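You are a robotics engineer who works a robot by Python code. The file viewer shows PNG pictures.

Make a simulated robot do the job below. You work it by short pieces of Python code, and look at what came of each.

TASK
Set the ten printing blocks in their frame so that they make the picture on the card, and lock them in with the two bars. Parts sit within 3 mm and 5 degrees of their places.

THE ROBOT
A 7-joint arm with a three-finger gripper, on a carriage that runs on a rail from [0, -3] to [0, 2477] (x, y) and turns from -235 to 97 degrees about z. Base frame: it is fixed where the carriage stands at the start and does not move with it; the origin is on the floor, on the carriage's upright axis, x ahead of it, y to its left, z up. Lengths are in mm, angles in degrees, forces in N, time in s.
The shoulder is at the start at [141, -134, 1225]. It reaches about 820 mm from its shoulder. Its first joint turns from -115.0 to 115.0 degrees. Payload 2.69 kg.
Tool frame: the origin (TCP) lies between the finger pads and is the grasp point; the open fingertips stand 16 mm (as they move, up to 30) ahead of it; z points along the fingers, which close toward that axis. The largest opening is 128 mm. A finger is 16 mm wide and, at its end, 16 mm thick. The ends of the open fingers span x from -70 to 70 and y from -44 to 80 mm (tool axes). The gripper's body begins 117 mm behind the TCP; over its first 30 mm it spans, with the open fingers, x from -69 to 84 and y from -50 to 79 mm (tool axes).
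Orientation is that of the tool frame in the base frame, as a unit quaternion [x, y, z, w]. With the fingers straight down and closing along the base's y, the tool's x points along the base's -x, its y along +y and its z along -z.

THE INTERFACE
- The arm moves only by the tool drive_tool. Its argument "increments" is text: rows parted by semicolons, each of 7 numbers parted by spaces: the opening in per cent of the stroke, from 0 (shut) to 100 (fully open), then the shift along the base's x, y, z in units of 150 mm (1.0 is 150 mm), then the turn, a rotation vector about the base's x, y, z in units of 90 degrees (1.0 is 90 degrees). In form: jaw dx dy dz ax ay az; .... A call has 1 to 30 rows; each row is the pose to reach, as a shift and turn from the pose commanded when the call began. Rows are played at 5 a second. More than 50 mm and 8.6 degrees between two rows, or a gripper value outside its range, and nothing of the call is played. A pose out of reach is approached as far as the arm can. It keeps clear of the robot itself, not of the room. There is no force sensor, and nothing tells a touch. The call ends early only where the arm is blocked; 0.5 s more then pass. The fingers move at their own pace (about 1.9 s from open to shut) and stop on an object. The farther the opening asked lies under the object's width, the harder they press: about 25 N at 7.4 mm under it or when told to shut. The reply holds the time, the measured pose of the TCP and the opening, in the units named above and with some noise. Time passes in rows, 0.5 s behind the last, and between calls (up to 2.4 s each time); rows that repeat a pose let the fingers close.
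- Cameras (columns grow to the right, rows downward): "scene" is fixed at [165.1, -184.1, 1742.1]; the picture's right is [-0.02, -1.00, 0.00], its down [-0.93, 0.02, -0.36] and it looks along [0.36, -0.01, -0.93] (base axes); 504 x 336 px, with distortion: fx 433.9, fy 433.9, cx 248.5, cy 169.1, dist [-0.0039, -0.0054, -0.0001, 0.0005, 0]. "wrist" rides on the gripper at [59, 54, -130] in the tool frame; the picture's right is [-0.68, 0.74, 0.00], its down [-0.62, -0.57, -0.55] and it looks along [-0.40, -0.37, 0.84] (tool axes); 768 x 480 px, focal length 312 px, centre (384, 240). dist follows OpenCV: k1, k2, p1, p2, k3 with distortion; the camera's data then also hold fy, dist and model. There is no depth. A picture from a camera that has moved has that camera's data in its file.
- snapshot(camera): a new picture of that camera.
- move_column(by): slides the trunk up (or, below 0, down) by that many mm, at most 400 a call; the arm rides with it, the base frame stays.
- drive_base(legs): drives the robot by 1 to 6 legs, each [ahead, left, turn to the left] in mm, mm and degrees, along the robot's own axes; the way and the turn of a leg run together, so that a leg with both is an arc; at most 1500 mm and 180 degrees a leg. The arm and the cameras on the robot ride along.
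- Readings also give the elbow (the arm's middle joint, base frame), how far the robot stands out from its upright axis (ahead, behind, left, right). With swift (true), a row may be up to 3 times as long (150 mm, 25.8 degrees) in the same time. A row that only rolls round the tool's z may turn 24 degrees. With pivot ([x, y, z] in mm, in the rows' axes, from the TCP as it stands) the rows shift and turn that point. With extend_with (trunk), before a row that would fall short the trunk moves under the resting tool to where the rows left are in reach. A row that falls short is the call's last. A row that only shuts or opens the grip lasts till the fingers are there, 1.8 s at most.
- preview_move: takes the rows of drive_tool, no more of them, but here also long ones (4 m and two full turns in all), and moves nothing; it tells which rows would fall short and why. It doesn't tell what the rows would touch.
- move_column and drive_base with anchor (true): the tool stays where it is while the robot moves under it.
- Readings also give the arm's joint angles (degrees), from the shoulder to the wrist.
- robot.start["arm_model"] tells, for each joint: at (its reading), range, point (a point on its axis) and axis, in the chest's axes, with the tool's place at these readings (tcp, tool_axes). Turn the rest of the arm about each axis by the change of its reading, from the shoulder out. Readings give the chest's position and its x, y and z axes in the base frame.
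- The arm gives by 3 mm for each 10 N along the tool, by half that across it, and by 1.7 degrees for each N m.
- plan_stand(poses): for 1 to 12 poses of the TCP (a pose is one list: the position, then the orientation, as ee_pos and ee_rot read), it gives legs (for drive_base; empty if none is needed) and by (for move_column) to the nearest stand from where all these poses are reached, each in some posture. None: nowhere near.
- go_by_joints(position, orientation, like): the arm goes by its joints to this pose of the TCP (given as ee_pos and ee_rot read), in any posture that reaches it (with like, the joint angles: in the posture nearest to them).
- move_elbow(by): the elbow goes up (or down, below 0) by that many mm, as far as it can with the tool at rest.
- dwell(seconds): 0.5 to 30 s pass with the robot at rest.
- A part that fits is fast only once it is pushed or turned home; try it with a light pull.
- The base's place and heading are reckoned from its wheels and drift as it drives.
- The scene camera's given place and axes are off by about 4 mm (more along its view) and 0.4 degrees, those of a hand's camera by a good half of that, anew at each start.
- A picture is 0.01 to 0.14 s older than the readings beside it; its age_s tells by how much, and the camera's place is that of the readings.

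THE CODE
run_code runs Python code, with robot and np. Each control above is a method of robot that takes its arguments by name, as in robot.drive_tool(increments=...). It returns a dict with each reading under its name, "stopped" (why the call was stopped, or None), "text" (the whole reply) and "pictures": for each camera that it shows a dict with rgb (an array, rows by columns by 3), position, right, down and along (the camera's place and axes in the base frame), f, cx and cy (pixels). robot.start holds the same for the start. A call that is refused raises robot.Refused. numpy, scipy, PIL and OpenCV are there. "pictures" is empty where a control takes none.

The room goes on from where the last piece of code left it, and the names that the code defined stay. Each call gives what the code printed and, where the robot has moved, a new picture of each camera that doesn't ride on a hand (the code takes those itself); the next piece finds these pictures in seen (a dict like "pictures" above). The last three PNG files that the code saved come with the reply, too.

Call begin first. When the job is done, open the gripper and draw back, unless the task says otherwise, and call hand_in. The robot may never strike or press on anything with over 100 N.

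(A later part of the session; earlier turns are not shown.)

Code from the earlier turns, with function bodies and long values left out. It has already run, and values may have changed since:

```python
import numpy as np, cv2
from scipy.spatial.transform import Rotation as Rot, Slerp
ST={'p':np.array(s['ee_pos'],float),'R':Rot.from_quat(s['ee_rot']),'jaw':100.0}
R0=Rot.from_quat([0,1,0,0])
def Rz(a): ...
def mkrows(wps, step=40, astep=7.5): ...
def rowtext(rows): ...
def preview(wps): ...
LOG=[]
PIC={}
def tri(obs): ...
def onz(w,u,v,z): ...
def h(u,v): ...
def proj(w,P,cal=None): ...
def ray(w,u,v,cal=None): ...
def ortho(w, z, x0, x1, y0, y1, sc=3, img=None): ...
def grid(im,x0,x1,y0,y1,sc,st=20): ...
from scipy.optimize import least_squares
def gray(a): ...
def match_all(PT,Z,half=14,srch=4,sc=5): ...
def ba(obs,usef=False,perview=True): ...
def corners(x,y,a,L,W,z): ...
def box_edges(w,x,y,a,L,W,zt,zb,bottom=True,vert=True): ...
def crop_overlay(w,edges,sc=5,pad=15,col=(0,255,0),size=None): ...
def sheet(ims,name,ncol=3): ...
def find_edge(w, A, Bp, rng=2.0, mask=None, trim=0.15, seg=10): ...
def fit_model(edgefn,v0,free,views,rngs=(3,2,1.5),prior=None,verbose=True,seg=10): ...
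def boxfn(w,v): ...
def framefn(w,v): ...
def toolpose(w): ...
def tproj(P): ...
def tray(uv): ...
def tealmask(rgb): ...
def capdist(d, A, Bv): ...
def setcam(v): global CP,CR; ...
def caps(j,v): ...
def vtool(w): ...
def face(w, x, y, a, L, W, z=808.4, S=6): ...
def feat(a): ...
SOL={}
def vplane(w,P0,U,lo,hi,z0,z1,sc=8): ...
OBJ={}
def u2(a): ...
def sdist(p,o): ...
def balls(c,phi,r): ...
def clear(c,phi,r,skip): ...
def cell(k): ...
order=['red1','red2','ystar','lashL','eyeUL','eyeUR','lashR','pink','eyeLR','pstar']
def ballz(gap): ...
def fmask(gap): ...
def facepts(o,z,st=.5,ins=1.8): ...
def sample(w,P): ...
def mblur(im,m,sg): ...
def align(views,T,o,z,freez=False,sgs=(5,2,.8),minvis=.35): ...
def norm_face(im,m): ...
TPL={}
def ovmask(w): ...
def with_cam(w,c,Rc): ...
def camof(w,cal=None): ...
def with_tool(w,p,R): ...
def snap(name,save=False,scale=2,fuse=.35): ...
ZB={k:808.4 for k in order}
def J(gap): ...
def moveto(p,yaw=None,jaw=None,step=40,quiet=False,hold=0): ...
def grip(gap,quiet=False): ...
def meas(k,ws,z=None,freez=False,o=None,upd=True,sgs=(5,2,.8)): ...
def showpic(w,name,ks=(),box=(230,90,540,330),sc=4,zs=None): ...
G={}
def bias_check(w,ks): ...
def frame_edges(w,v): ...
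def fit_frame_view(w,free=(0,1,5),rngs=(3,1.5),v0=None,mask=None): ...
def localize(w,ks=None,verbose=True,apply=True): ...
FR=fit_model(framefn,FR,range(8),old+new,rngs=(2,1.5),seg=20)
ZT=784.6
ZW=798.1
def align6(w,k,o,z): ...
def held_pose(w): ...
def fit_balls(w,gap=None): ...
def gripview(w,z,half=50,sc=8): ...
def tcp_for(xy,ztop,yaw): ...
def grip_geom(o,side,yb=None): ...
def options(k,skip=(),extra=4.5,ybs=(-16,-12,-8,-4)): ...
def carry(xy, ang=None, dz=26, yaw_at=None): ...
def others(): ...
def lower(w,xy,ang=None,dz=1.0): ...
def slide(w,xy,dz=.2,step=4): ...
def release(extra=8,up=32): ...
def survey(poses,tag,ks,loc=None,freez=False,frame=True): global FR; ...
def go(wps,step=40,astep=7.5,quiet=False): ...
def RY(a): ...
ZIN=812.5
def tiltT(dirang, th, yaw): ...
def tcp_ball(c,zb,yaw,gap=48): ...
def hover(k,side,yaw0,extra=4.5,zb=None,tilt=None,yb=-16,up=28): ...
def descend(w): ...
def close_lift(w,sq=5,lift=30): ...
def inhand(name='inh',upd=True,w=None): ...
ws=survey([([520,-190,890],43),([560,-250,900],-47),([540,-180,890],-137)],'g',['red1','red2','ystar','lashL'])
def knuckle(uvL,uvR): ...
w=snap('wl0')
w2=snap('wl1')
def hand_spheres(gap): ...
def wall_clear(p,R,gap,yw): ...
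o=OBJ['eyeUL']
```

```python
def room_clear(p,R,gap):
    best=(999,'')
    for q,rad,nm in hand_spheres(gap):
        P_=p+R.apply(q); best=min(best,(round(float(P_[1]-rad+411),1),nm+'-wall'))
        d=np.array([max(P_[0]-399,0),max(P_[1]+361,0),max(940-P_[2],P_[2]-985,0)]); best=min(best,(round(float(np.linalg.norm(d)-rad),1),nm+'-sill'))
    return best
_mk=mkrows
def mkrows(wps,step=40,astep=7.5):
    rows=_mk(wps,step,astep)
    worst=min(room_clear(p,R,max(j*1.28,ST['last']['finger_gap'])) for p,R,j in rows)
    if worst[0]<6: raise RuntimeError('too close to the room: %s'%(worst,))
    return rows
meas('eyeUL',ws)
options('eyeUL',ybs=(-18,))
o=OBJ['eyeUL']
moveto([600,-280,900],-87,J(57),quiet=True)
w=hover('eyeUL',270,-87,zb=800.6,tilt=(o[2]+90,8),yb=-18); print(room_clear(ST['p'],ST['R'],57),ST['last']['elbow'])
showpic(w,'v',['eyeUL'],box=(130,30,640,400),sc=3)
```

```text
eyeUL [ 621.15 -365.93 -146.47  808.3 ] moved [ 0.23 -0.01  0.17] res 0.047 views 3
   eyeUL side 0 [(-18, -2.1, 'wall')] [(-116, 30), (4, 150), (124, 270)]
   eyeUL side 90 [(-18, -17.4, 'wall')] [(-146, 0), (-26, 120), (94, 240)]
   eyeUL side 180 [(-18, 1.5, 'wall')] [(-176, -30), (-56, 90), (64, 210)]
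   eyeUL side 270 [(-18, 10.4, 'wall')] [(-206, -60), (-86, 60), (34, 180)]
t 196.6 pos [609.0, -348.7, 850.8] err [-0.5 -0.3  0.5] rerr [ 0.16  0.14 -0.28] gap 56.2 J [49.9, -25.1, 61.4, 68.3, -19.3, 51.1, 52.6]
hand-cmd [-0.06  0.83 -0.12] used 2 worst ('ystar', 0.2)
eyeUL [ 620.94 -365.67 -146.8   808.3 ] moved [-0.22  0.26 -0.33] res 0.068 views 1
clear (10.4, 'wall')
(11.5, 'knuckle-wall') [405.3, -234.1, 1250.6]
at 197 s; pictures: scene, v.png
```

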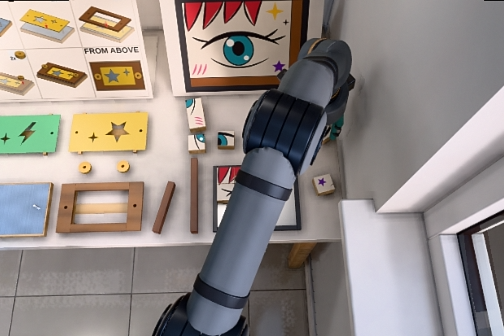

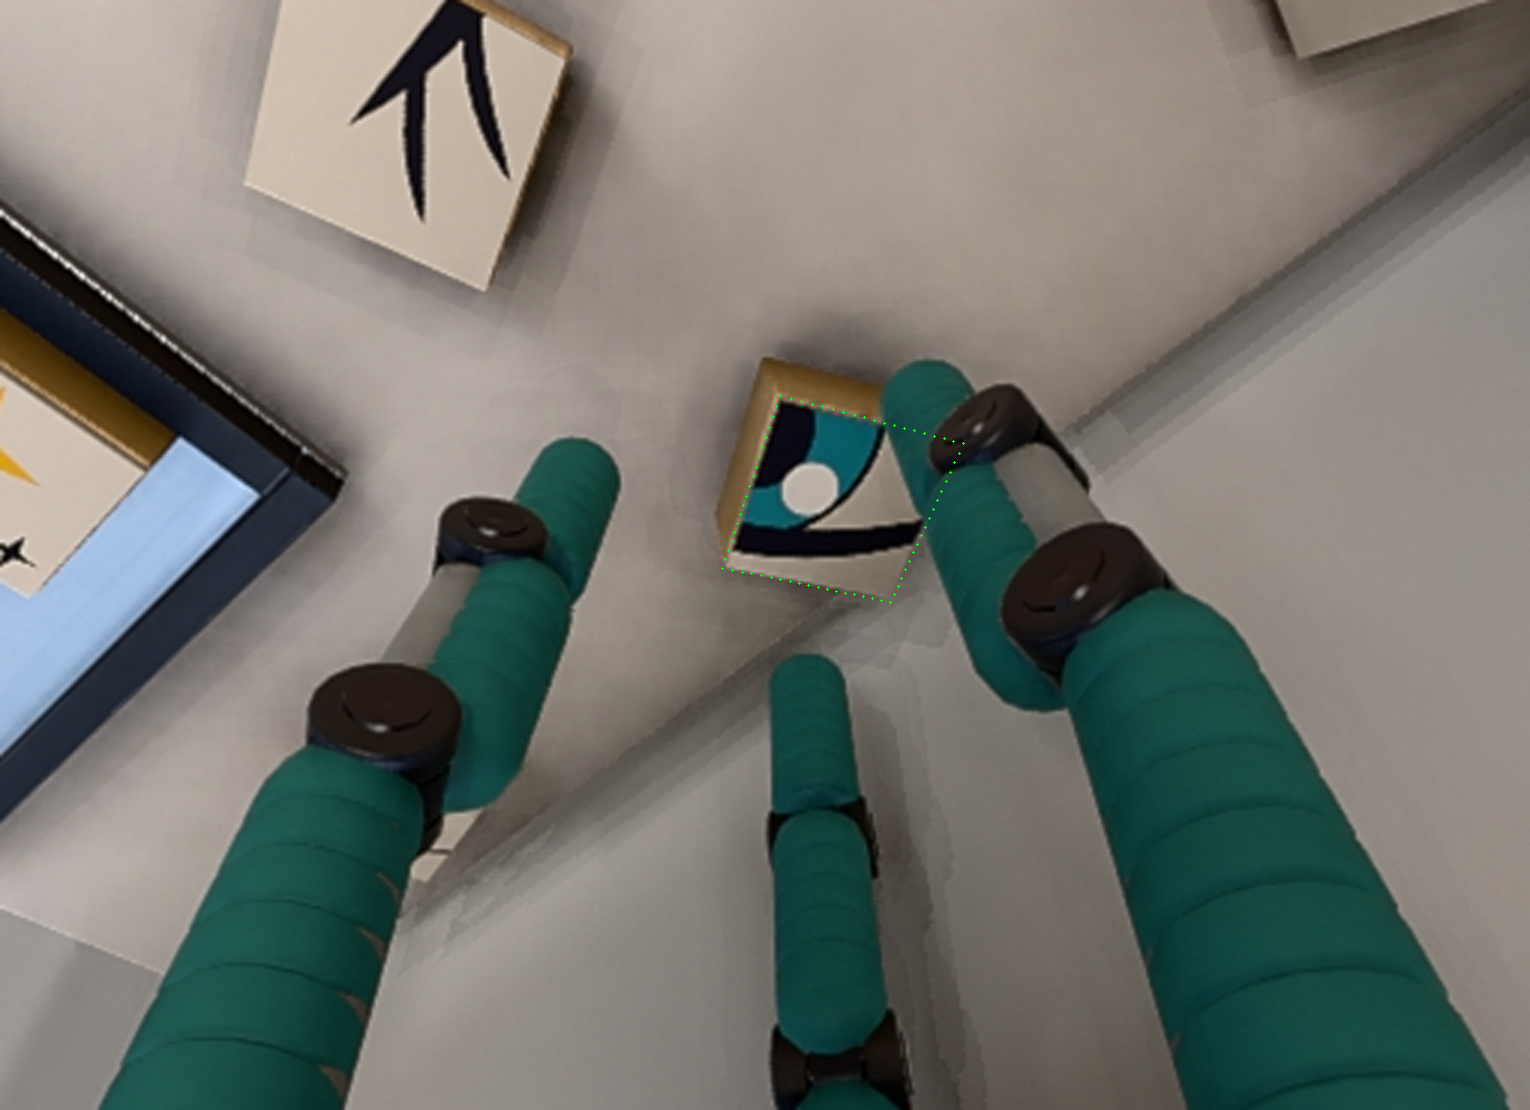

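```python
w=descend(w); assert G['ok']
w=close_lift(w,lift=36); showpic(w,'v2',['eyeUL']); assert G['ok']
moveto(ST['p']+[-10,100,6],step=20,quiet=True)
w=carry(cell('eyeUL')+[-23,-4],dz=30,yaw_at=60); showpic(w,'v',['eyeUL','lashL','red2'],box=(130,30,640,400),sc=3)
```

```text
t 198.2 pos [610.0, -349.6, 824.0] err [ 0.6 -0.9  1.6] rerr [ 0.16  0.14 -0.28] gap 56.2 J [49.6, -24.6, 65.1, 67.4, -18.7, 47.7, 53.8]
hand-cmd [0.35 0.38 0.39] used 2 worst ('ystar', 0.2)
eyeUL [ 620.8  -365.77 -146.7   808.3 ] moved [-0.14 -0.1   0.1 ] res 0.089 views 1
axis - wanted [ 0.4  -0.29  0.48]
t 199.3 pos [610.0, -349.6, 824.2] err [ 0.6 -0.9  1.8] rerr [ 0.16  0.14 -0.28] gap 48.2 J [49.6, -24.6, 65.1, 67.4, -18.7, 47.7, 53.7]
in hand: shift [ 0.72  0.2  -0.07] turn -0.06 res 0.097
t 201.0 pos [609.5, -349.6, 860.5] err [ 0.1 -0.9  2.1] rerr [ 0.24  0.07 -0.19] gap 48.2 J [49.3, -24.3, 60.1, 68.6, -19.5, 52.1, 51.8]
in hand: shift [ 0.01 -0.01 -0.  ] turn 0.11 res 0.102
t 208.0 pos [450.3, -197.1, 858.0] err [-1.7 -0.3  1.1] rerr [-0.15  0.15 -0.25] gap 48.2 J [78.2, -65.3, 44.7, 106.7, 5.6, 36.5, -95.5]
hand-cmd [0.01 0.55 0.14] used 1 worst ('pstar', 0.2)
in hand: shift [ 0.12  0.02 -0.01] turn 0.41 res 0.070
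frame seen at [-0.53 -0.38]
at 208 s; pictures: scene, v2.png, v.png
```

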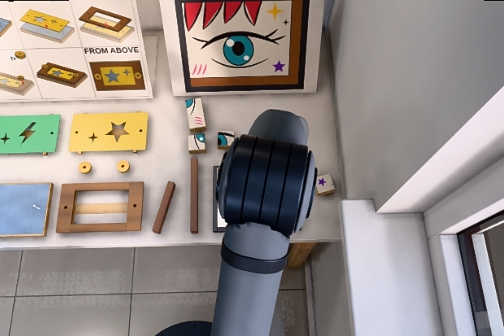

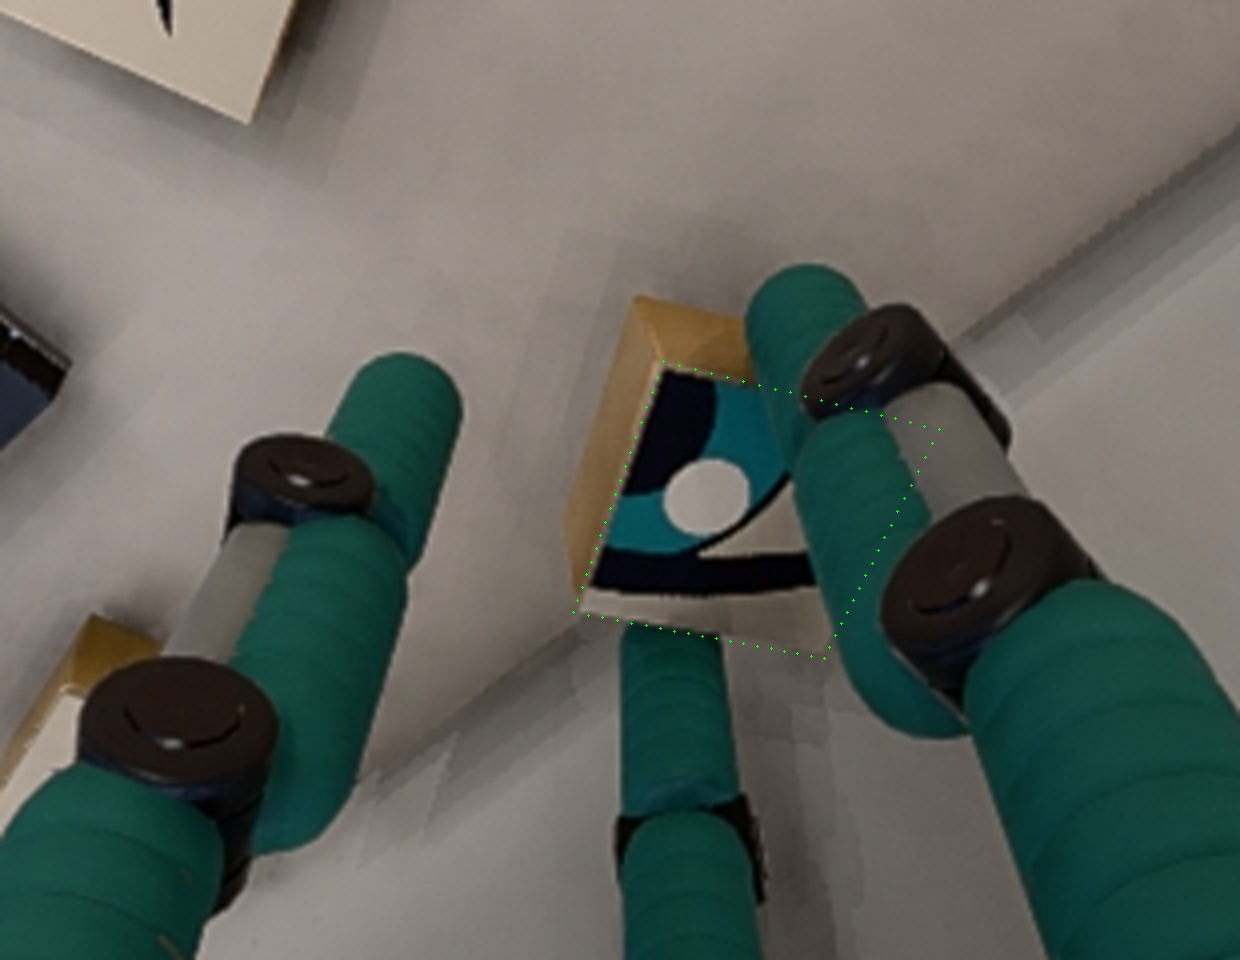

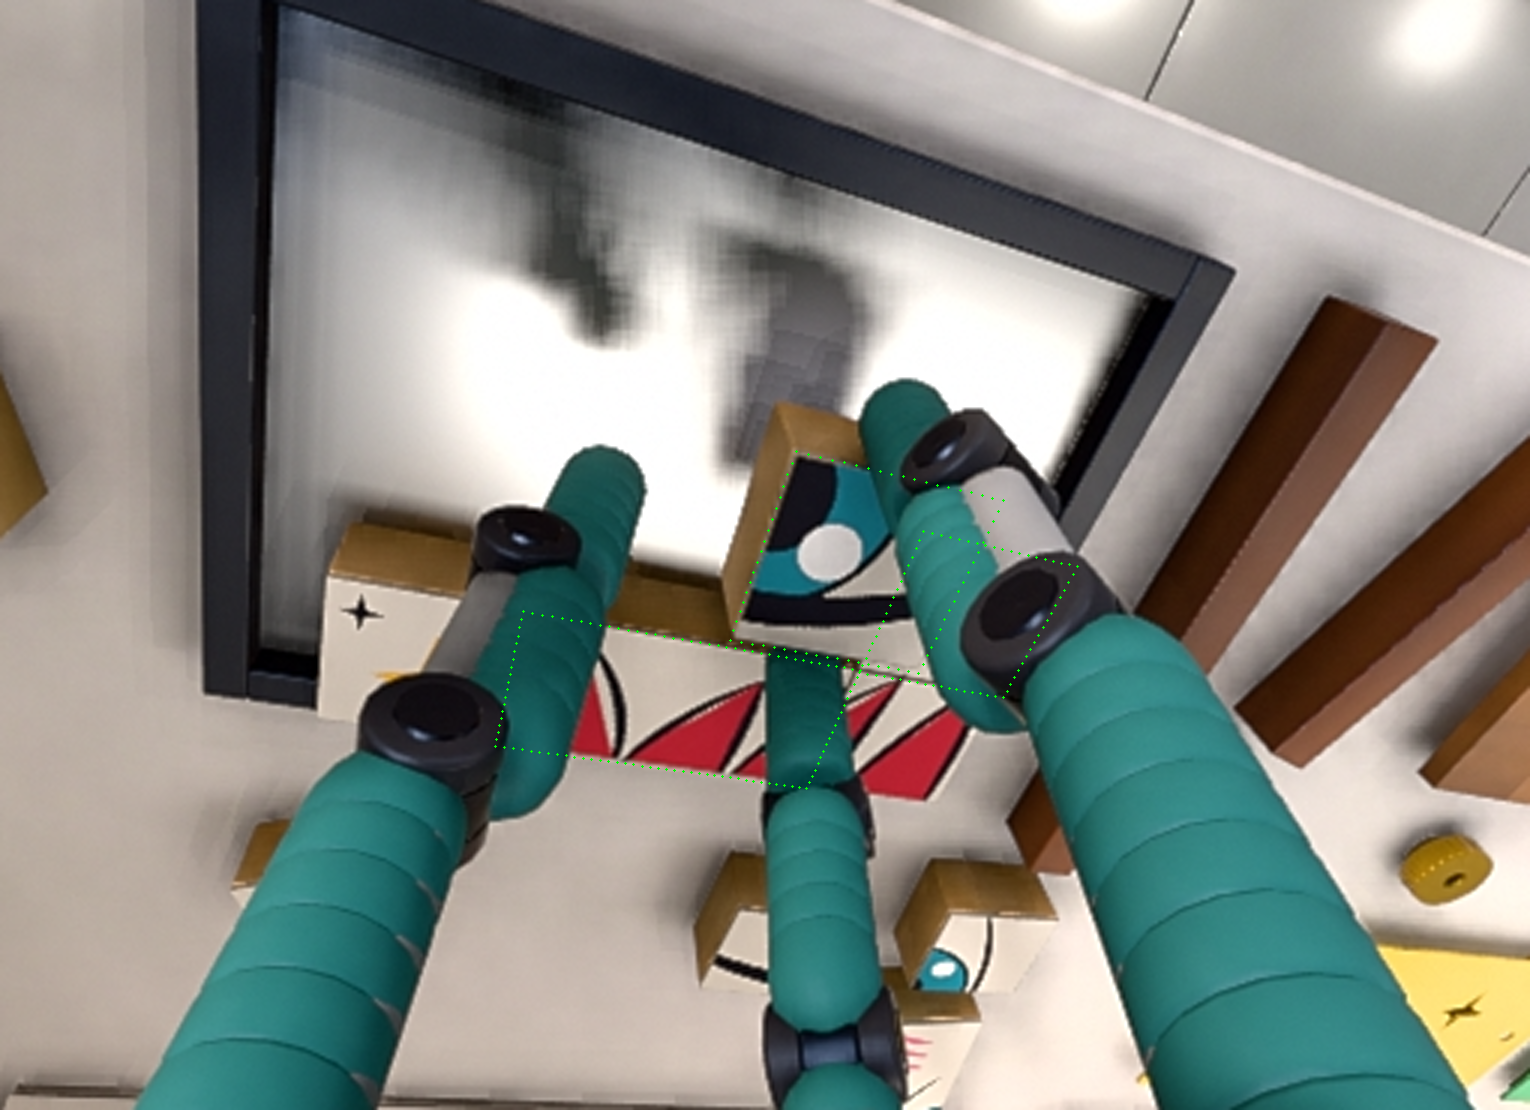

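```python
HT={'long':21.5,'short':21.5}
def hull_of(w,k,grow=2,zlo=None):
    o=OBJ[k]; zt=ZB[k]; zb=zt-HT.get(k,23.7)
    if zlo is not None: zb=min(max(zb,zlo),zt)
    pts=np.vstack([corners(o[0],o[1],o[2],o[3]+grow,o[4]+grow,zt),corners(o[0],o[1],o[2],o[3]+grow,o[4]+grow,zb)]); c,Rc,f=camof(w)
    if ((pts-c)@Rc[:,2]).min()<20: return None
    return cv2.convexHull(np.round(proj(w,pts)).astype(np.int32))
def localize(w,ks=None,verbose=True,apply=True,frame=True):
    C,Rc,f=camof(w); A=[];b=[];used=[]; m0=w['mask']; ks=order if ks is None else ks
    m=m0.copy(); hk=G.get('k')
    if hk is not None and ZB[hk]>ZIN+1.5 and hk not in ks:
        hh=hull_of(w,hk,3)
        if hh is not None: cv2.fillConvexPoly(m,hh,0)
    w['mask']=m
    for k in ks:
        a=align([w],TPL[k],OBJ[k],ZB[k],sgs=(3,.8),minvis=.6)
        if a is None or a[1]>.11 or abs(a[0][2]-OBJ[k][2])>1.5: continue
        X=OBJ[k][:2]; hh=C[2]-ZB[k]; e=a[0][:2]-X; q=(X-C[:2])/hh; wt=1/(.2*(1+q@q)**.75)
        A+=[wt*np.array([-1,0,-q[0]]),wt*np.array([0,-1,-q[1]])]; b+=list(wt*e); used.append(k)
    w['mask']=m0; nb=len(b); ne=0
    d=np.linalg.lstsq(np.array(A+list(np.eye(3)/1.2)),np.array(b+[0,0,0]),rcond=None)[0]
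    if frame:
        m=m0.copy()
        for k in OBJ:
            hh=hull_of(w,k,4,ZW)
            if hh is not None: cv2.fillConvexPoly(m,hh,0)
        w2=with_cam(w,C+d,Rc)
        for nm,P0,P1 in framefn(w2,FR):
            if min((P0-C)@Rc[:,2],(P1-C)@Rc[:,2])<20: continue
            t=(P1-P0)/np.linalg.norm(P1-P0); n=np.array([-t[1],t[0],0]); qs=find_edge(w2,P0,P1,2.5,m,trim=.06,seg=16)
            for uv in qs:
                X=onz(w,*uv,P0[2]); q=(X[:2]-C[:2])/(C[2]-P0[2]); wt=1/(.22*(1+q@q)**.75*np.sqrt(len(qs)))
                A.append(wt*np.array([-n[0],-n[1],-q@n[:2]])); b.append(wt*((X-P0)@n)); ne+=1
    A=np.array(A+list(np.eye(3)/1.2));b=np.array(b+[0,0,0])
    d=least_squares(lambda d:A@d-b,d,loss='soft_l1').x; rr=(A@d-b)[:nb]
    if apply: w['fixed']=(C+d,Rc)
    err=vtool(w)[0]-w['cmd'][0]+(0 if apply else d); w['err']=err; sd=np.sqrt(np.diag(np.linalg.inv(A.T@A)))
    if verbose: print('hand-cmd',err.round(2),'sd',sd.round(2),'blocks',len(used),'edges',ne,'worst',(used[int(abs(rr).argmax()//2)],round(float(abs(rr).max()),1)) if used else None)
    return err
localize(w,others())
w=lower(w,cell('eyeUL')+[-23,-4]); assert G['ok']
w=slide(w,cell('eyeUL')+[-22.5,-.5])
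showpic(w,'v2',['eyeUL','lashL','red2'])
w=release(); showpic(w,'v',['eyeUL','lashL','red2'])
```

```text
hand-cmd [0.05 1.05 0.61] sd [0.15 0.15 0.23] blocks 1 edges 55 worst ('pstar', 0.8)
t 210.1 pos [451.7, -197.5, 827.9] err [-0.2  0.   0.5] rerr [-0.15  0.15  0.15] gap 48.2 J [78.6, -65.6, 49.8, 105.6, 8.7, 32.1, -96.6]
hand-cmd [0.64 0.59 0.1 ] sd [0.16 0.16 0.21] blocks 1 edges 48 worst ('pstar', 1.0)
in hand: shift [-0.    0.01  0.  ] turn 0.54 res 0.070
held at [ 4.5194e+02 -1.7692e+02  1.7000e-01] 813.09 wanted [ 451.46 -176.65]
t 211.0 pos [452.2, -195.2, 829.2] err [ 0.3 -1.5  2.1] rerr [-0.15  0.15  0.15] gap 48.2 J [78.4, -66.0, 49.6, 106.0, 8.9, 31.6, -96.1]
hand-cmd [0.78 0.45 0.6 ] sd [0.16 0.16 0.21] blocks 1 edges 58 worst ('pstar', 0.9)
in hand: shift [-0.01  0.    0.  ] turn 0.42 res 0.069
held at [ 4.5213e+02 -1.7329e+02  1.7000e-01] 813.2 wanted [ 451.96 -173.15]
t 212.0 pos [452.2, -195.2, 829.2] err [ 0.3 -1.5  2.1] rerr [ 0.01  0.14 -0.26] gap 55.9 J [78.5, -66.0, 49.6, 106.1, 9.1, 31.5, -95.7]
t 213.9 pos [451.8, -193.8, 860.3] err [-0.1 -0.1  1.2] rerr [ 0.01  0.14 -0.26] gap 55.9 J [77.5, -65.0, 44.1, 107.5, 5.8, 36.1, -94.6]
hand-cmd [0.73 1.27 0.31] sd [0.15 0.15 0.23] blocks 1 edges 53 worst ('pstar', 1.8)
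eyeUL [ 4.5210e+02 -1.7271e+02  8.0000e-02  8.1250e+02] moved [-0.03  0.58 -0.08] res 0.057 views 1
off its cell [-22.36  -0.06]
at 214 s; pictures: scene, v2.png, v.png
```

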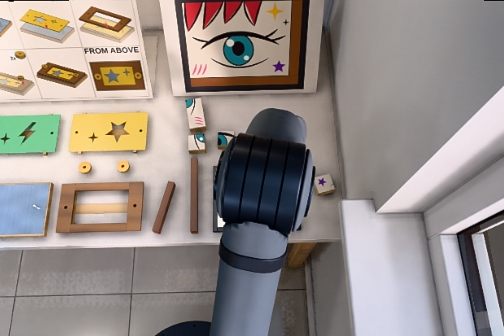

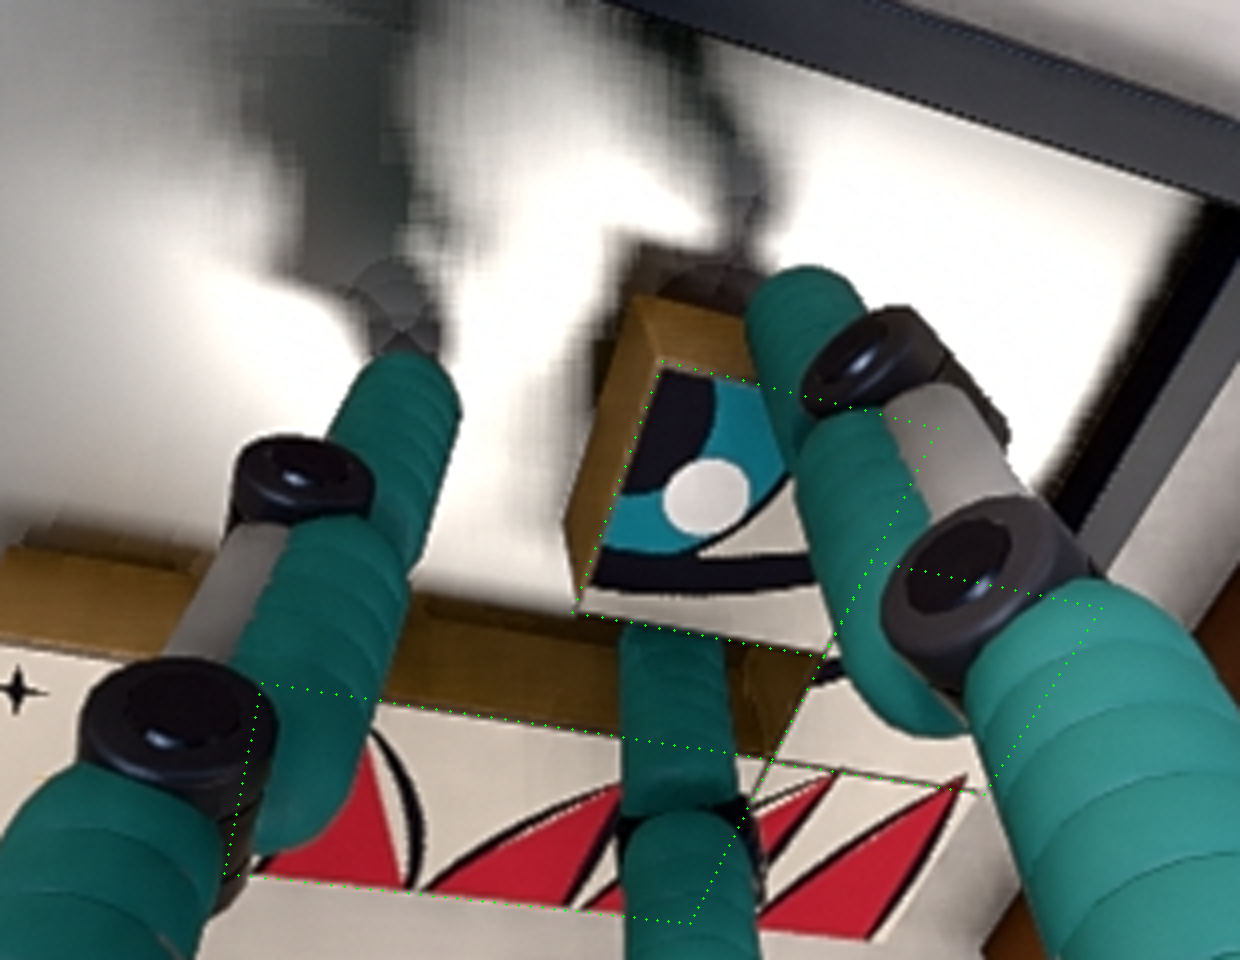

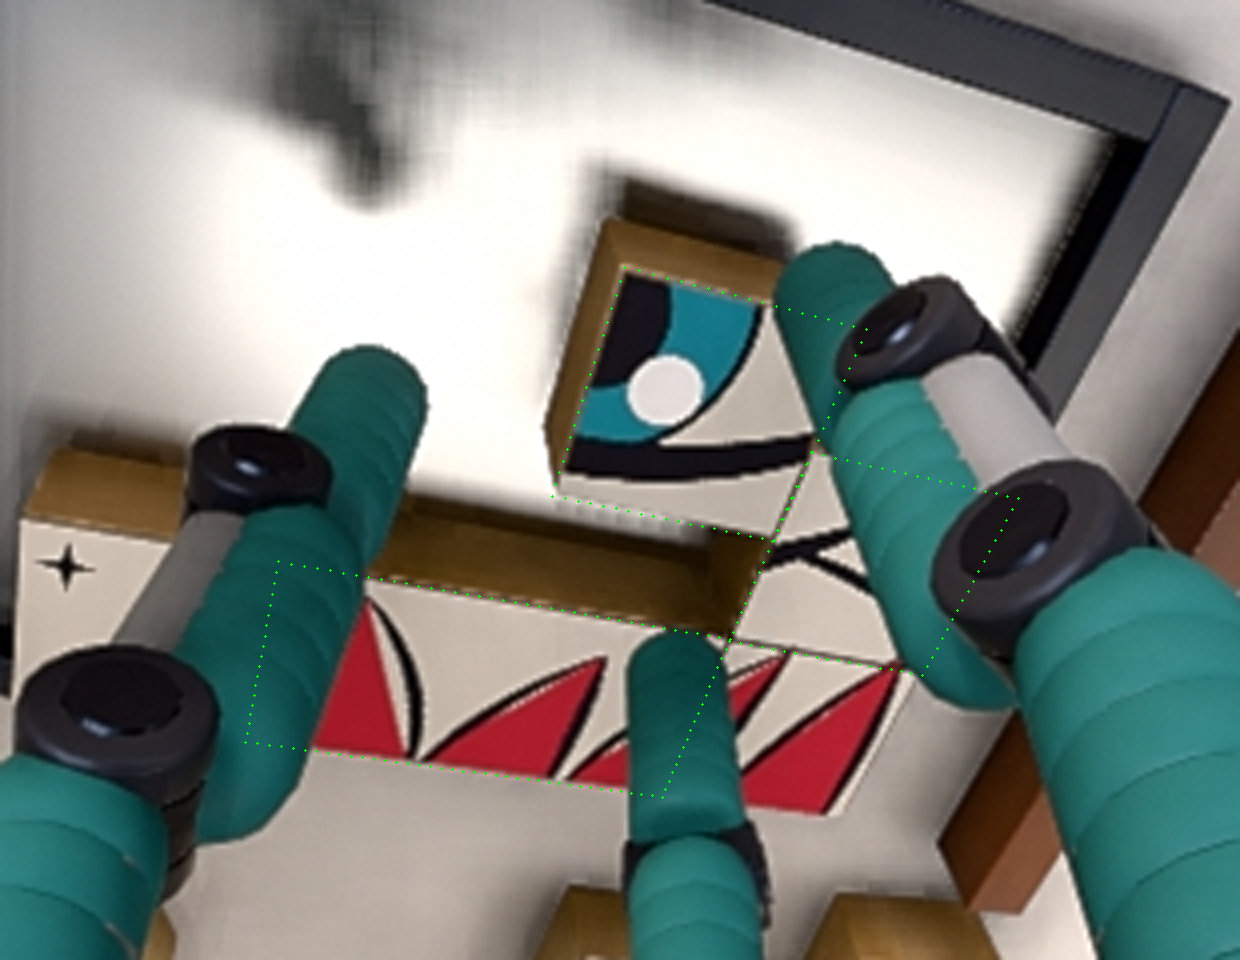

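```python
def push(k,dirn,goal,yaw0,gap=12,zb=None,lat=0.,back=4,over=0.,ks=None,tag='p'):
    # push part k along world angle dirn until its centre is at goal (xy); two fingertips lead
    G.clear(); u=u2(dirn); r=gap/2+8; o=OBJ[k]; zb=ZB[k]-4.6 if zb is None else zb
    half=(abs(u@u2(o[2]))*o[3]+abs(u@u2(o[2]+90))*o[4])/2 if False else (o[3] if abs(u@u2(o[2]))>.7 else o[4])/2
    off=half+8+r/2; yaw=dirn+90; yaw+=120*round((yaw0-yaw)/120)
    lm=[q for q in order if q!=k] if ks is None else ks
    def at(c,dz=0): return tcp_ball(np.array(c)-u*off+u2(dirn+90)*lat,zb+dz,yaw,gap)
    s0=o[:2]-u*back
    if ST['p'][2]<850: moveto([*ST['p'][:2],860],quiet=True,step=15)
    ST['T']=Rot.identity(); t=at(s0,22)
    moveto([*t[:2],max(ST['p'][2],t[2]+10)],yaw,J(gap),quiet=True); moveto(t,step=10,hold=2,quiet=True)
    w=snap(tag+'0'); e=localize(w,lm); meas(k,[w]); o=OBJ[k]; s0=o[:2]-u*back; e=np.clip(e,-2,2)
    moveto(at(s0,8)-e,step=8,quiet=True); moveto(at(s0)-e,step=4,quiet=True)
    dist=(np.array(goal)-o[:2])@u
    if dist>3:
        moveto(at(o[:2]+u*(dist-2))-e,step=3,hold=1,quiet=True); OBJ[k][:2]=o[:2]+u*(dist-2)
        w=snap(tag+'1'); e=localize(w,lm); meas(k,[w]); o=OBJ[k]; dist=(np.array(goal)-o[:2])@u
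        print('tips to face %.2f'%((at(o[:2])-vtool(w)[0])[:2]@u),'left',round(dist,2))
        moveto(ST['p']+[*(u*(np.clip(dist,0,4)+over)),0],step=1,hold=1,quiet=True)
    else:
        moveto(at(o[:2]-u*1.5)-e,step=2,hold=1,quiet=True); w=snap(tag+'1'); e=localize(w,lm)
        moveto(at(o[:2]+u*(dist+over))-e,step=1,hold=1,quiet=True)
    OBJ[k][:2]=o[:2]+u*dist
    w=snap(tag+'2'); localize(w,lm); meas(k,[w],upd=False); print('tips past the goal %.2f'%((vtool(w)[0]-at(goal))[:2]@u))
    moveto(ST['p']-[*(u*3),0],step=1.5,quiet=True); moveto(ST['p']+[0,0,30],step=10,hold=1,quiet=True)
    w=snap(tag+'3'); localize(w,lm); meas(k,[w]); print('off its cell',(OBJ[k][:2]-cell(k)).round(2) if k in SOL else '')
    return w
w=push('eyeUL',FR[2],cell('eyeUL')+[-.2,0],-150)
showpic(PIC['p2'],'v2',['eyeUL','lashL','red2']); showpic(w,'v',['eyeUL','lashL','red2','red1'],box=(130,0,640,370),sc=3)
```

```text
Traceback (most recent call last):
  File "code53", line 29, in <module>
    w=push('eyeUL',FR[2],cell('eyeUL')+[-.2,0],-150)
  File "code53", line 12, in push
    moveto([*t[:2],max(ST['p'][2],t[2]+10)],yaw,J(gap),quiet=True); moveto(t,step=10,hold=2,quiet=True)
    ~~~~~~^^^^^^^^^^^^^^^^^^^^^^^^^^^^^^^^^^^^^^^^^^^^^^^^^^^^^^^^
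  File "code22", line 15, in moveto
    r=go(wps+[wps[-1]]*hold,step=step,quiet=quiet); ST['yaw']=yaw; return r
  File "code40", line 7, in go
    if 'every row is in reach' not in pv: raise RuntimeError(pv)
                                          ^^^^^^^^^^^^^^^^^^^^^^
RuntimeError: would fall short: row 26, 27, 28, 29 (row 26: joint 7 at its end (1 is at the shoulder); short by 1.0 mm and 80.0 degrees; another posture of the arm reaches the last pose; with extend_with the robot looks for a place from which the rows are in reach)
at 214 s; pictures: scene
```

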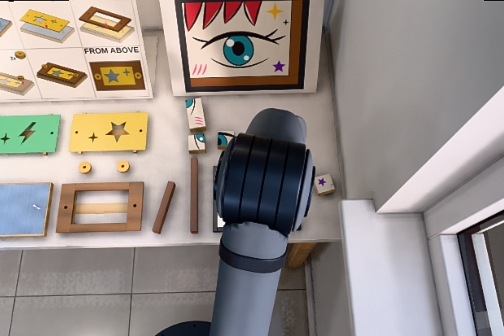

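```python
def go(wps,step=40,astep=7.5,quiet=False):
    rows=mkrows(wps,step,astep); r=None
    while rows:
        n=1
        while n<min(30,len(rows)) and (rows[n][1]*ST['R'].inv()).magnitude()<np.radians(150): n+=1
        part=rows[:n]; rows=rows[n:]; txt=rowtext(part)
        pv=robot.preview_move(increments=txt)['text']
        if 'every row is in reach' not in pv: raise RuntimeError(pv)
        r=robot.drive_tool(increments=txt); ST['last']=r
        ST['p'],ST['R'],ST['jaw']=part[-1][0].copy(),part[-1][1],part[-1][2]
        LOG.append(r['text'])
        if r['stopped'] or 'out of reach' in r['text']:
            print(r['text']); ST['p']=np.array(r['ee_pos'],float)+[0,1.2,0]; ST['R']=Rot.from_quat(r['ee_rot']); raise RuntimeError('stopped')
    e=np.array(r['ee_pos'])-ST['p']; er=np.degrees((Rot.from_quat(r['ee_rot'])*ST['R'].inv()).as_rotvec())
    if not quiet: print('t',r['time_s'],'pos',r['ee_pos'],'err',e.round(1),'rerr',er.round(2),'gap',r['finger_gap'],'J',r['joint angles'])
    return r
print(ST['p'],ST['yaw'])
w=push('eyeUL',FR[2],cell('eyeUL')+[-.2,0],-150)
showpic(PIC['p2'],'v2',['eyeUL','lashL','red2']); showpic(w,'v',['eyeUL','lashL','red2','red1'],box=(130,0,640,370),sc=3)
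```

```text
[ 451.88489641 -193.74047484  859.05435703] 60.029571961702075
hand-cmd [ 0.14 -0.29  0.79] sd [0.17 0.12 0.23] blocks 1 edges 37 worst ('lashL', 0.6)
eyeUL [ 4.5222e+02 -1.7281e+02 -3.5000e-01  8.1250e+02] moved [ 0.12 -0.1  -0.44] res 0.084 views 1
hand-cmd [0.19 0.55 0.6 ] sd [0.12 0.1  0.19] blocks 3 edges 36 worst ('lashL', 1.2)
eyeUL [ 4.7265e+02 -1.7273e+02 -6.8000e-01  8.1250e+02] moved [ 0.39  0.02 -0.32] res 0.106 views 1
tips to face 0.35 left 1.61
hand-cmd [-0.11  0.35  0.75] sd [0.12 0.1  0.19] blocks 3 edges 35 worst ('red2', 0.8)
eyeUL [ 4.7396e+02 -1.7281e+02 -6.1000e-01  8.1250e+02] moved [-0.3  -0.08  0.07] res 0.108 views 1
tips past the goal -0.65
hand-cmd [0.04 0.25 0.18] sd [0.11 0.09 0.21] blocks 3 edges 34 worst ('lashL', 0.8)
eyeUL [ 4.7400e+02 -1.7284e+02 -5.8000e-01  8.1250e+02] moved [-0.26 -0.12  0.1 ] res 0.075 views 1
off its cell [-0.46 -0.19]
at 227 s; pictures: scene, v2.png, v.png
```

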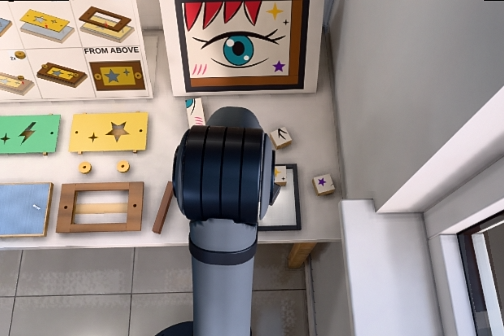

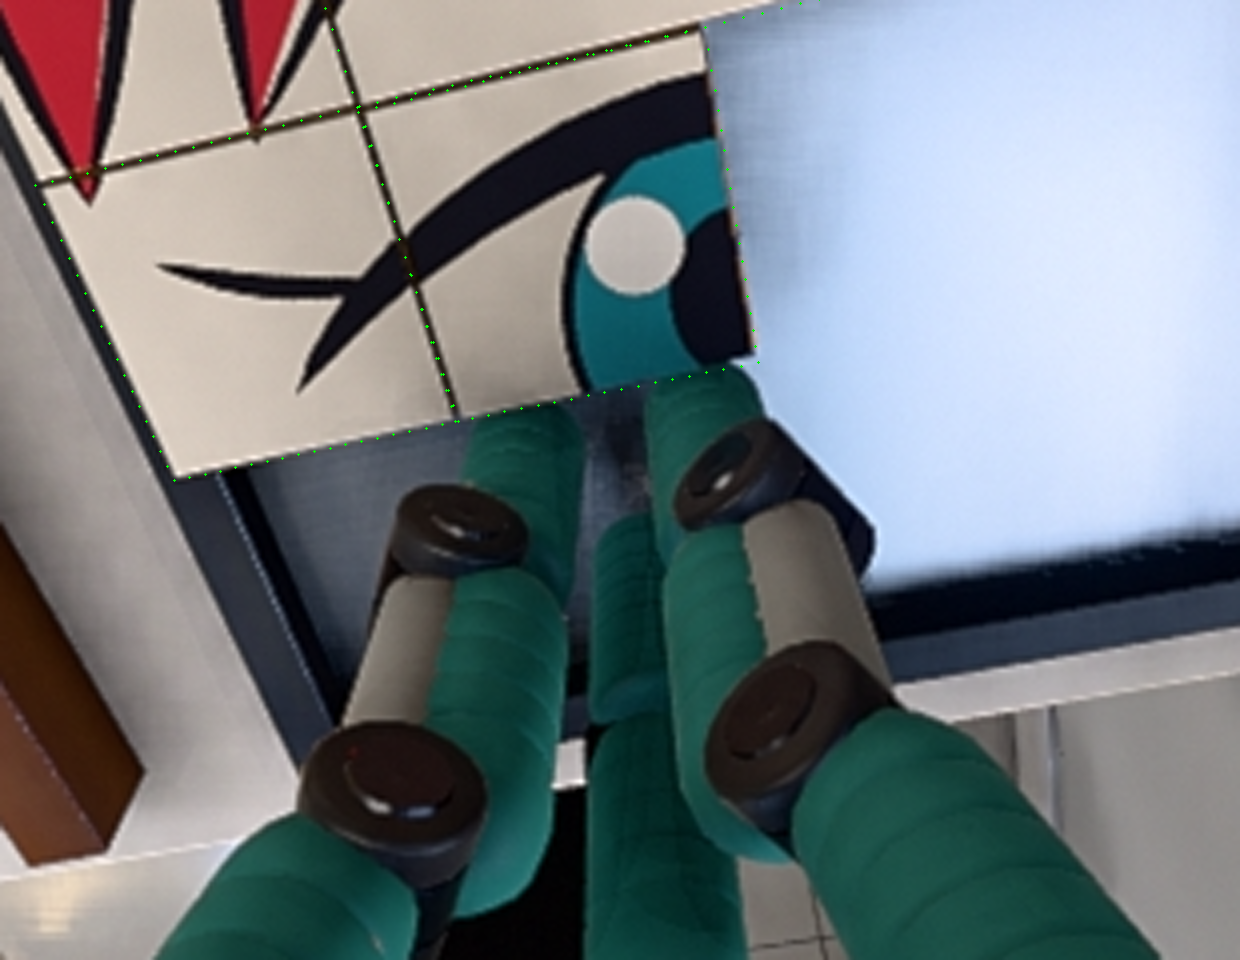

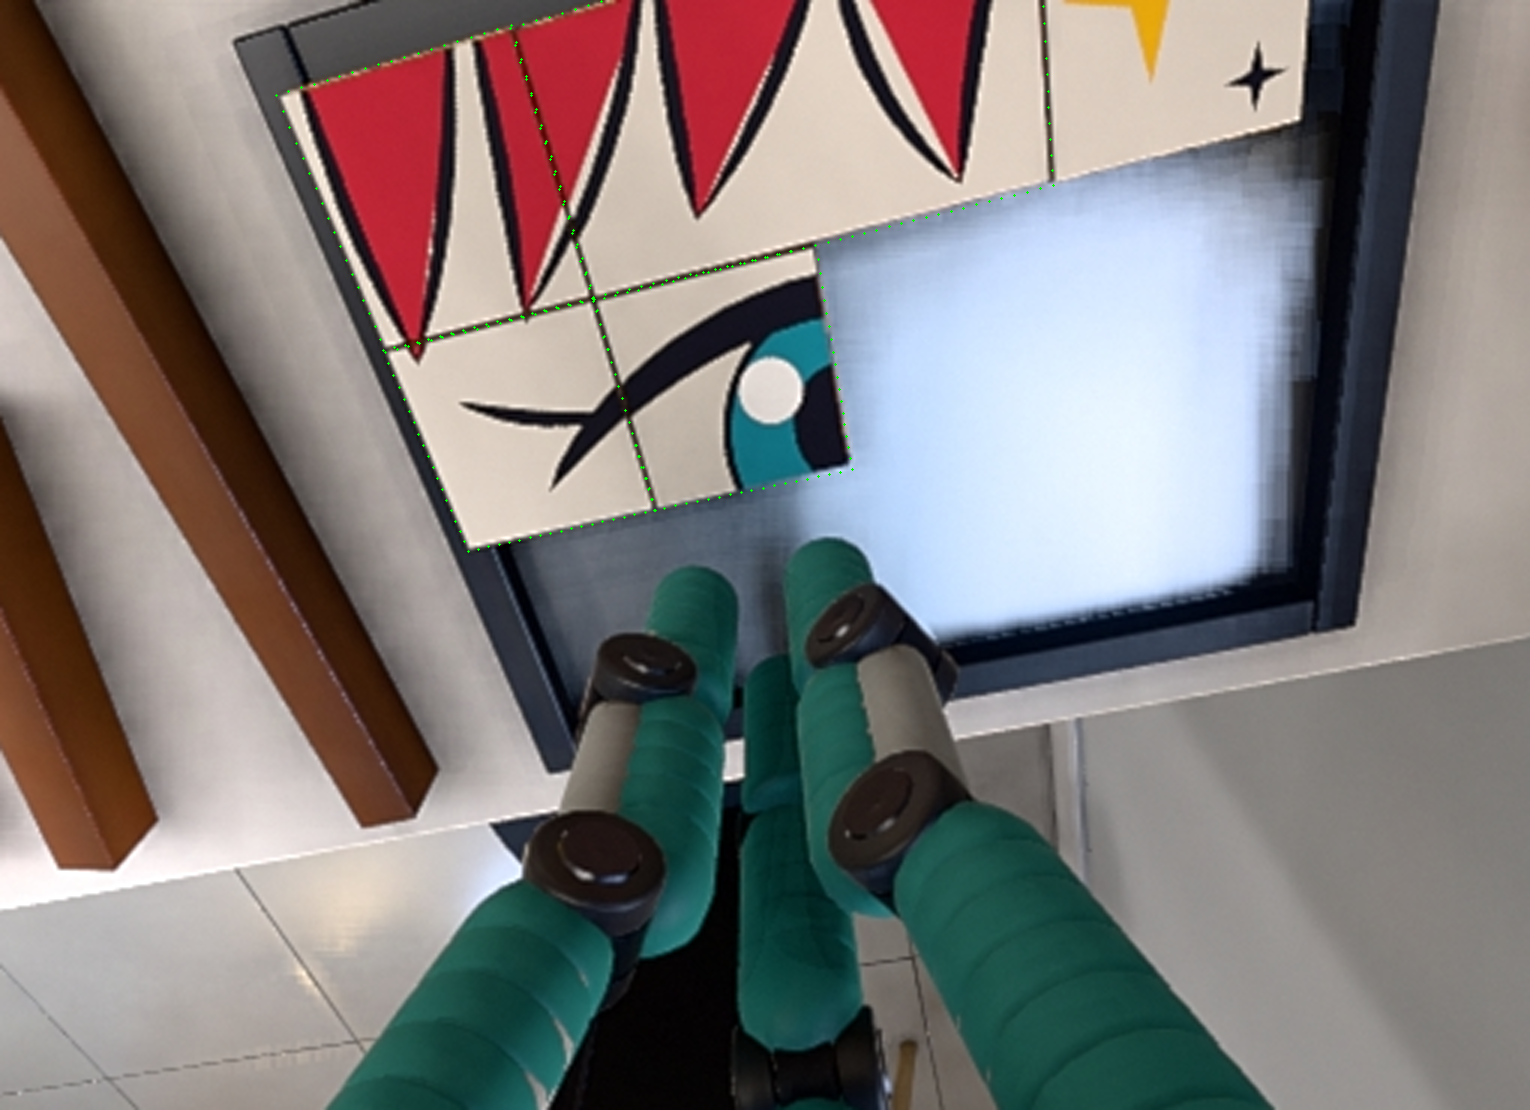

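```python
options('eyeUR'); 
w=hover('eyeUR',270,-62,zb=808.3-6); assert G['ok']
w=descend(w); assert G['ok']
w=close_lift(w,lift=36); assert G['ok']
w=carry(cell('eyeUR')+[-23,-4],dz=30,yaw_at=-60); assert G['ok']
w=lower(w,cell('eyeUR')+[-23,-4]); assert G['ok']
w=slide(w,cell('eyeUR')+[-22.5,-.5])
showpic(w,'v2',['eyeUR','eyeUL','red2'])
w=release(); showpic(w,'v',['eyeUR','eyeUL','red2'])
```

```text
eyeUR side 0 [(-16, 10.4, 'eyeLR'), (-12, 10.0, 'eyeLR'), (-8, 9.6, 'eyeLR'), (-4, 9.2, 'eyeLR')] [(-213, -210), (-93, -90), (27, 30)]
   eyeUR side 90 [(-16, -10.2, 'eyeLR'), (-12, -6.2, 'eyeLR'), (-8, -2.2, 'eyeLR'), (-4, 1.8, 'eyeLR')] [(-123, -120), (-3, 0), (117, 120)]
   eyeUR side 180 [(-16, 10.9, 'eyeLR'), (-12, 11.3, 'eyeLR'), (-8, 11.7, 'eyeLR'), (-4, 12.3, 'eyeLR')] [(-153, -150), (-33, -30), (87, 90)]
   eyeUR side 270 [(-16, 36.1, 'red1'), (-12, 33.1, 'eyeLR'), (-8, 29.1, 'eyeLR'), (-4, 25.1, 'eyeLR')] [(-183, -180), (-63, -60), (57, 60)]
t 231.4 pos [607.4, -150.3, 852.2] err [-0.6  0.2 -0. ] rerr [-0.04  0.16 -0.14] gap 57.8 J [49.2, -45.0, 55.3, 78.8, -14.2, 53.6, 44.4]
hand-cmd [0.44 0.41 0.14] sd [0.17 0.14 0.21] blocks 4 edges 25 worst ('pstar', 0.8)
eyeUR [ 608.83 -134.57   -2.52  808.3 ] moved [ 0.16 -0.02  0.01] res 0.027 views 1
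clear (36.1, 'red1')
t 233.0 pos [608.3, -152.5, 824.7] err [ 0.5 -1.6  0.6] rerr [-0.04  0.16 -0.14] gap 57.8 J [49.2, -44.9, 59.0, 78.6, -12.9, 49.5, 45.4]
hand-cmd [-0.15 -0.45  0.51] sd [0.19 0.14 0.22] blocks 4 edges 32 worst ('pstar', 0.7)
eyeUR [ 608.89 -134.64   -2.63  808.3 ] moved [ 0.06 -0.07 -0.11] res 0.034 views 1
axis - wanted [-0.5  -0.78  0.4 ]
t 234.1 pos [608.3, -152.4, 824.7] err [ 0.5 -1.5  0.6] rerr [-0.04  0.16 -0.14] gap 47.9 J [49.2, -44.9, 59.0, 78.6, -13.0, 49.6, 45.5]
in hand: shift [-0.27 -0.65  0.  ] turn -0.20 res 0.044
t 235.8 pos [607.9, -152.1, 860.8] err [ 0.1 -1.2  0.7] rerr [-0.04  0.16 -0.14] gap 47.9 J [48.7, -44.2, 53.9, 79.6, -14.4, 54.5, 43.9]
in hand: shift [ 0.01 -0.    0.  ] turn 0.01 res 0.053
t 238.3 pos [450.8, -233.1, 859.7] err [-0.9 -0.7  0.9] rerr [-0.04  0.16 -0.34] gap 47.9 J [73.4, -59.8, 41.6, 110.3, -8.3, 32.8, 38.1]
hand-cmd [ 0.94 -0.95  0.07] sd [0.11 0.14 0.24] blocks 3 edges 26 worst ('red2', 0.8)
in hand: shift [-0.02  0.03 -0.  ] turn -0.31 res 0.063
frame seen at [ 0.08 -0.11]
t 240.2 pos [451.0, -231.9, 830.4] err [ 0.  -0.3  0.6] rerr [ 0.17  0.3  -0.23] gap 47.9 J [73.5, -60.3, 46.3, 110.3, -6.9, 27.4, 39.3]
hand-cmd [0.37 0.21 0.31] sd [0.11 0.15 0.22] blocks 3 edges 27 worst ('red2', 0.7)
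in hand: shift [-0.01 -0.01  0.  ] turn 0.10 res 0.064
held at [ 4.5119e+02 -2.1517e+02  1.7000e-01] 813.77 wanted [ 451.57 -216.15]
t 241.3 pos [452.6, -229.0, 828.8] err [0.8 0.1 0.1] rerr [ 0.06  0.1  -0.14] gap 47.9 J [73.3, -60.4, 46.5, 110.2, -6.9, 27.2, 39.7]
hand-cmd [ 0.76 -0.23  0.33] sd [0.11 0.15 0.22] blocks 3 edges 28 worst ('red2', 1.1)
in hand: shift [-0.01 -0.01  0.  ] turn 0.16 res 0.064
held at [ 4.5250e+02 -2.1311e+02  1.7000e-01] 812.7 wanted [ 452.07 -212.65]
t 242.2 pos [452.6, -229.0, 828.9] err [0.8 0.1 0.2] rerr [ 0.06  0.1  -0.14] gap 55.7 J [73.3, -60.4, 46.5, 110.2, -6.9, 27.2, 39.7]
t 243.9 pos [453.5, -229.5, 862.2] err [ 1.7 -0.4  1.5] rerr [ 0.06  0.1  -0.23] gap 55.7 J [72.5, -59.4, 41.0, 111.0, -8.3, 32.6, 38.1]
hand-cmd [ 1.26 -0.5   0.11] sd [0.11 0.15 0.24] blocks 3 edges 27 worst ('red2', 0.8)
eyeUR [ 4.5259e+02 -2.1265e+02 -2.1000e-01  8.1250e+02] moved [ 0.1   0.46 -0.38] res 0.040 views 1
off its cell [-21.98  -0.5 ]
at 244 s; pictures: scene, v2.png, v.png
```

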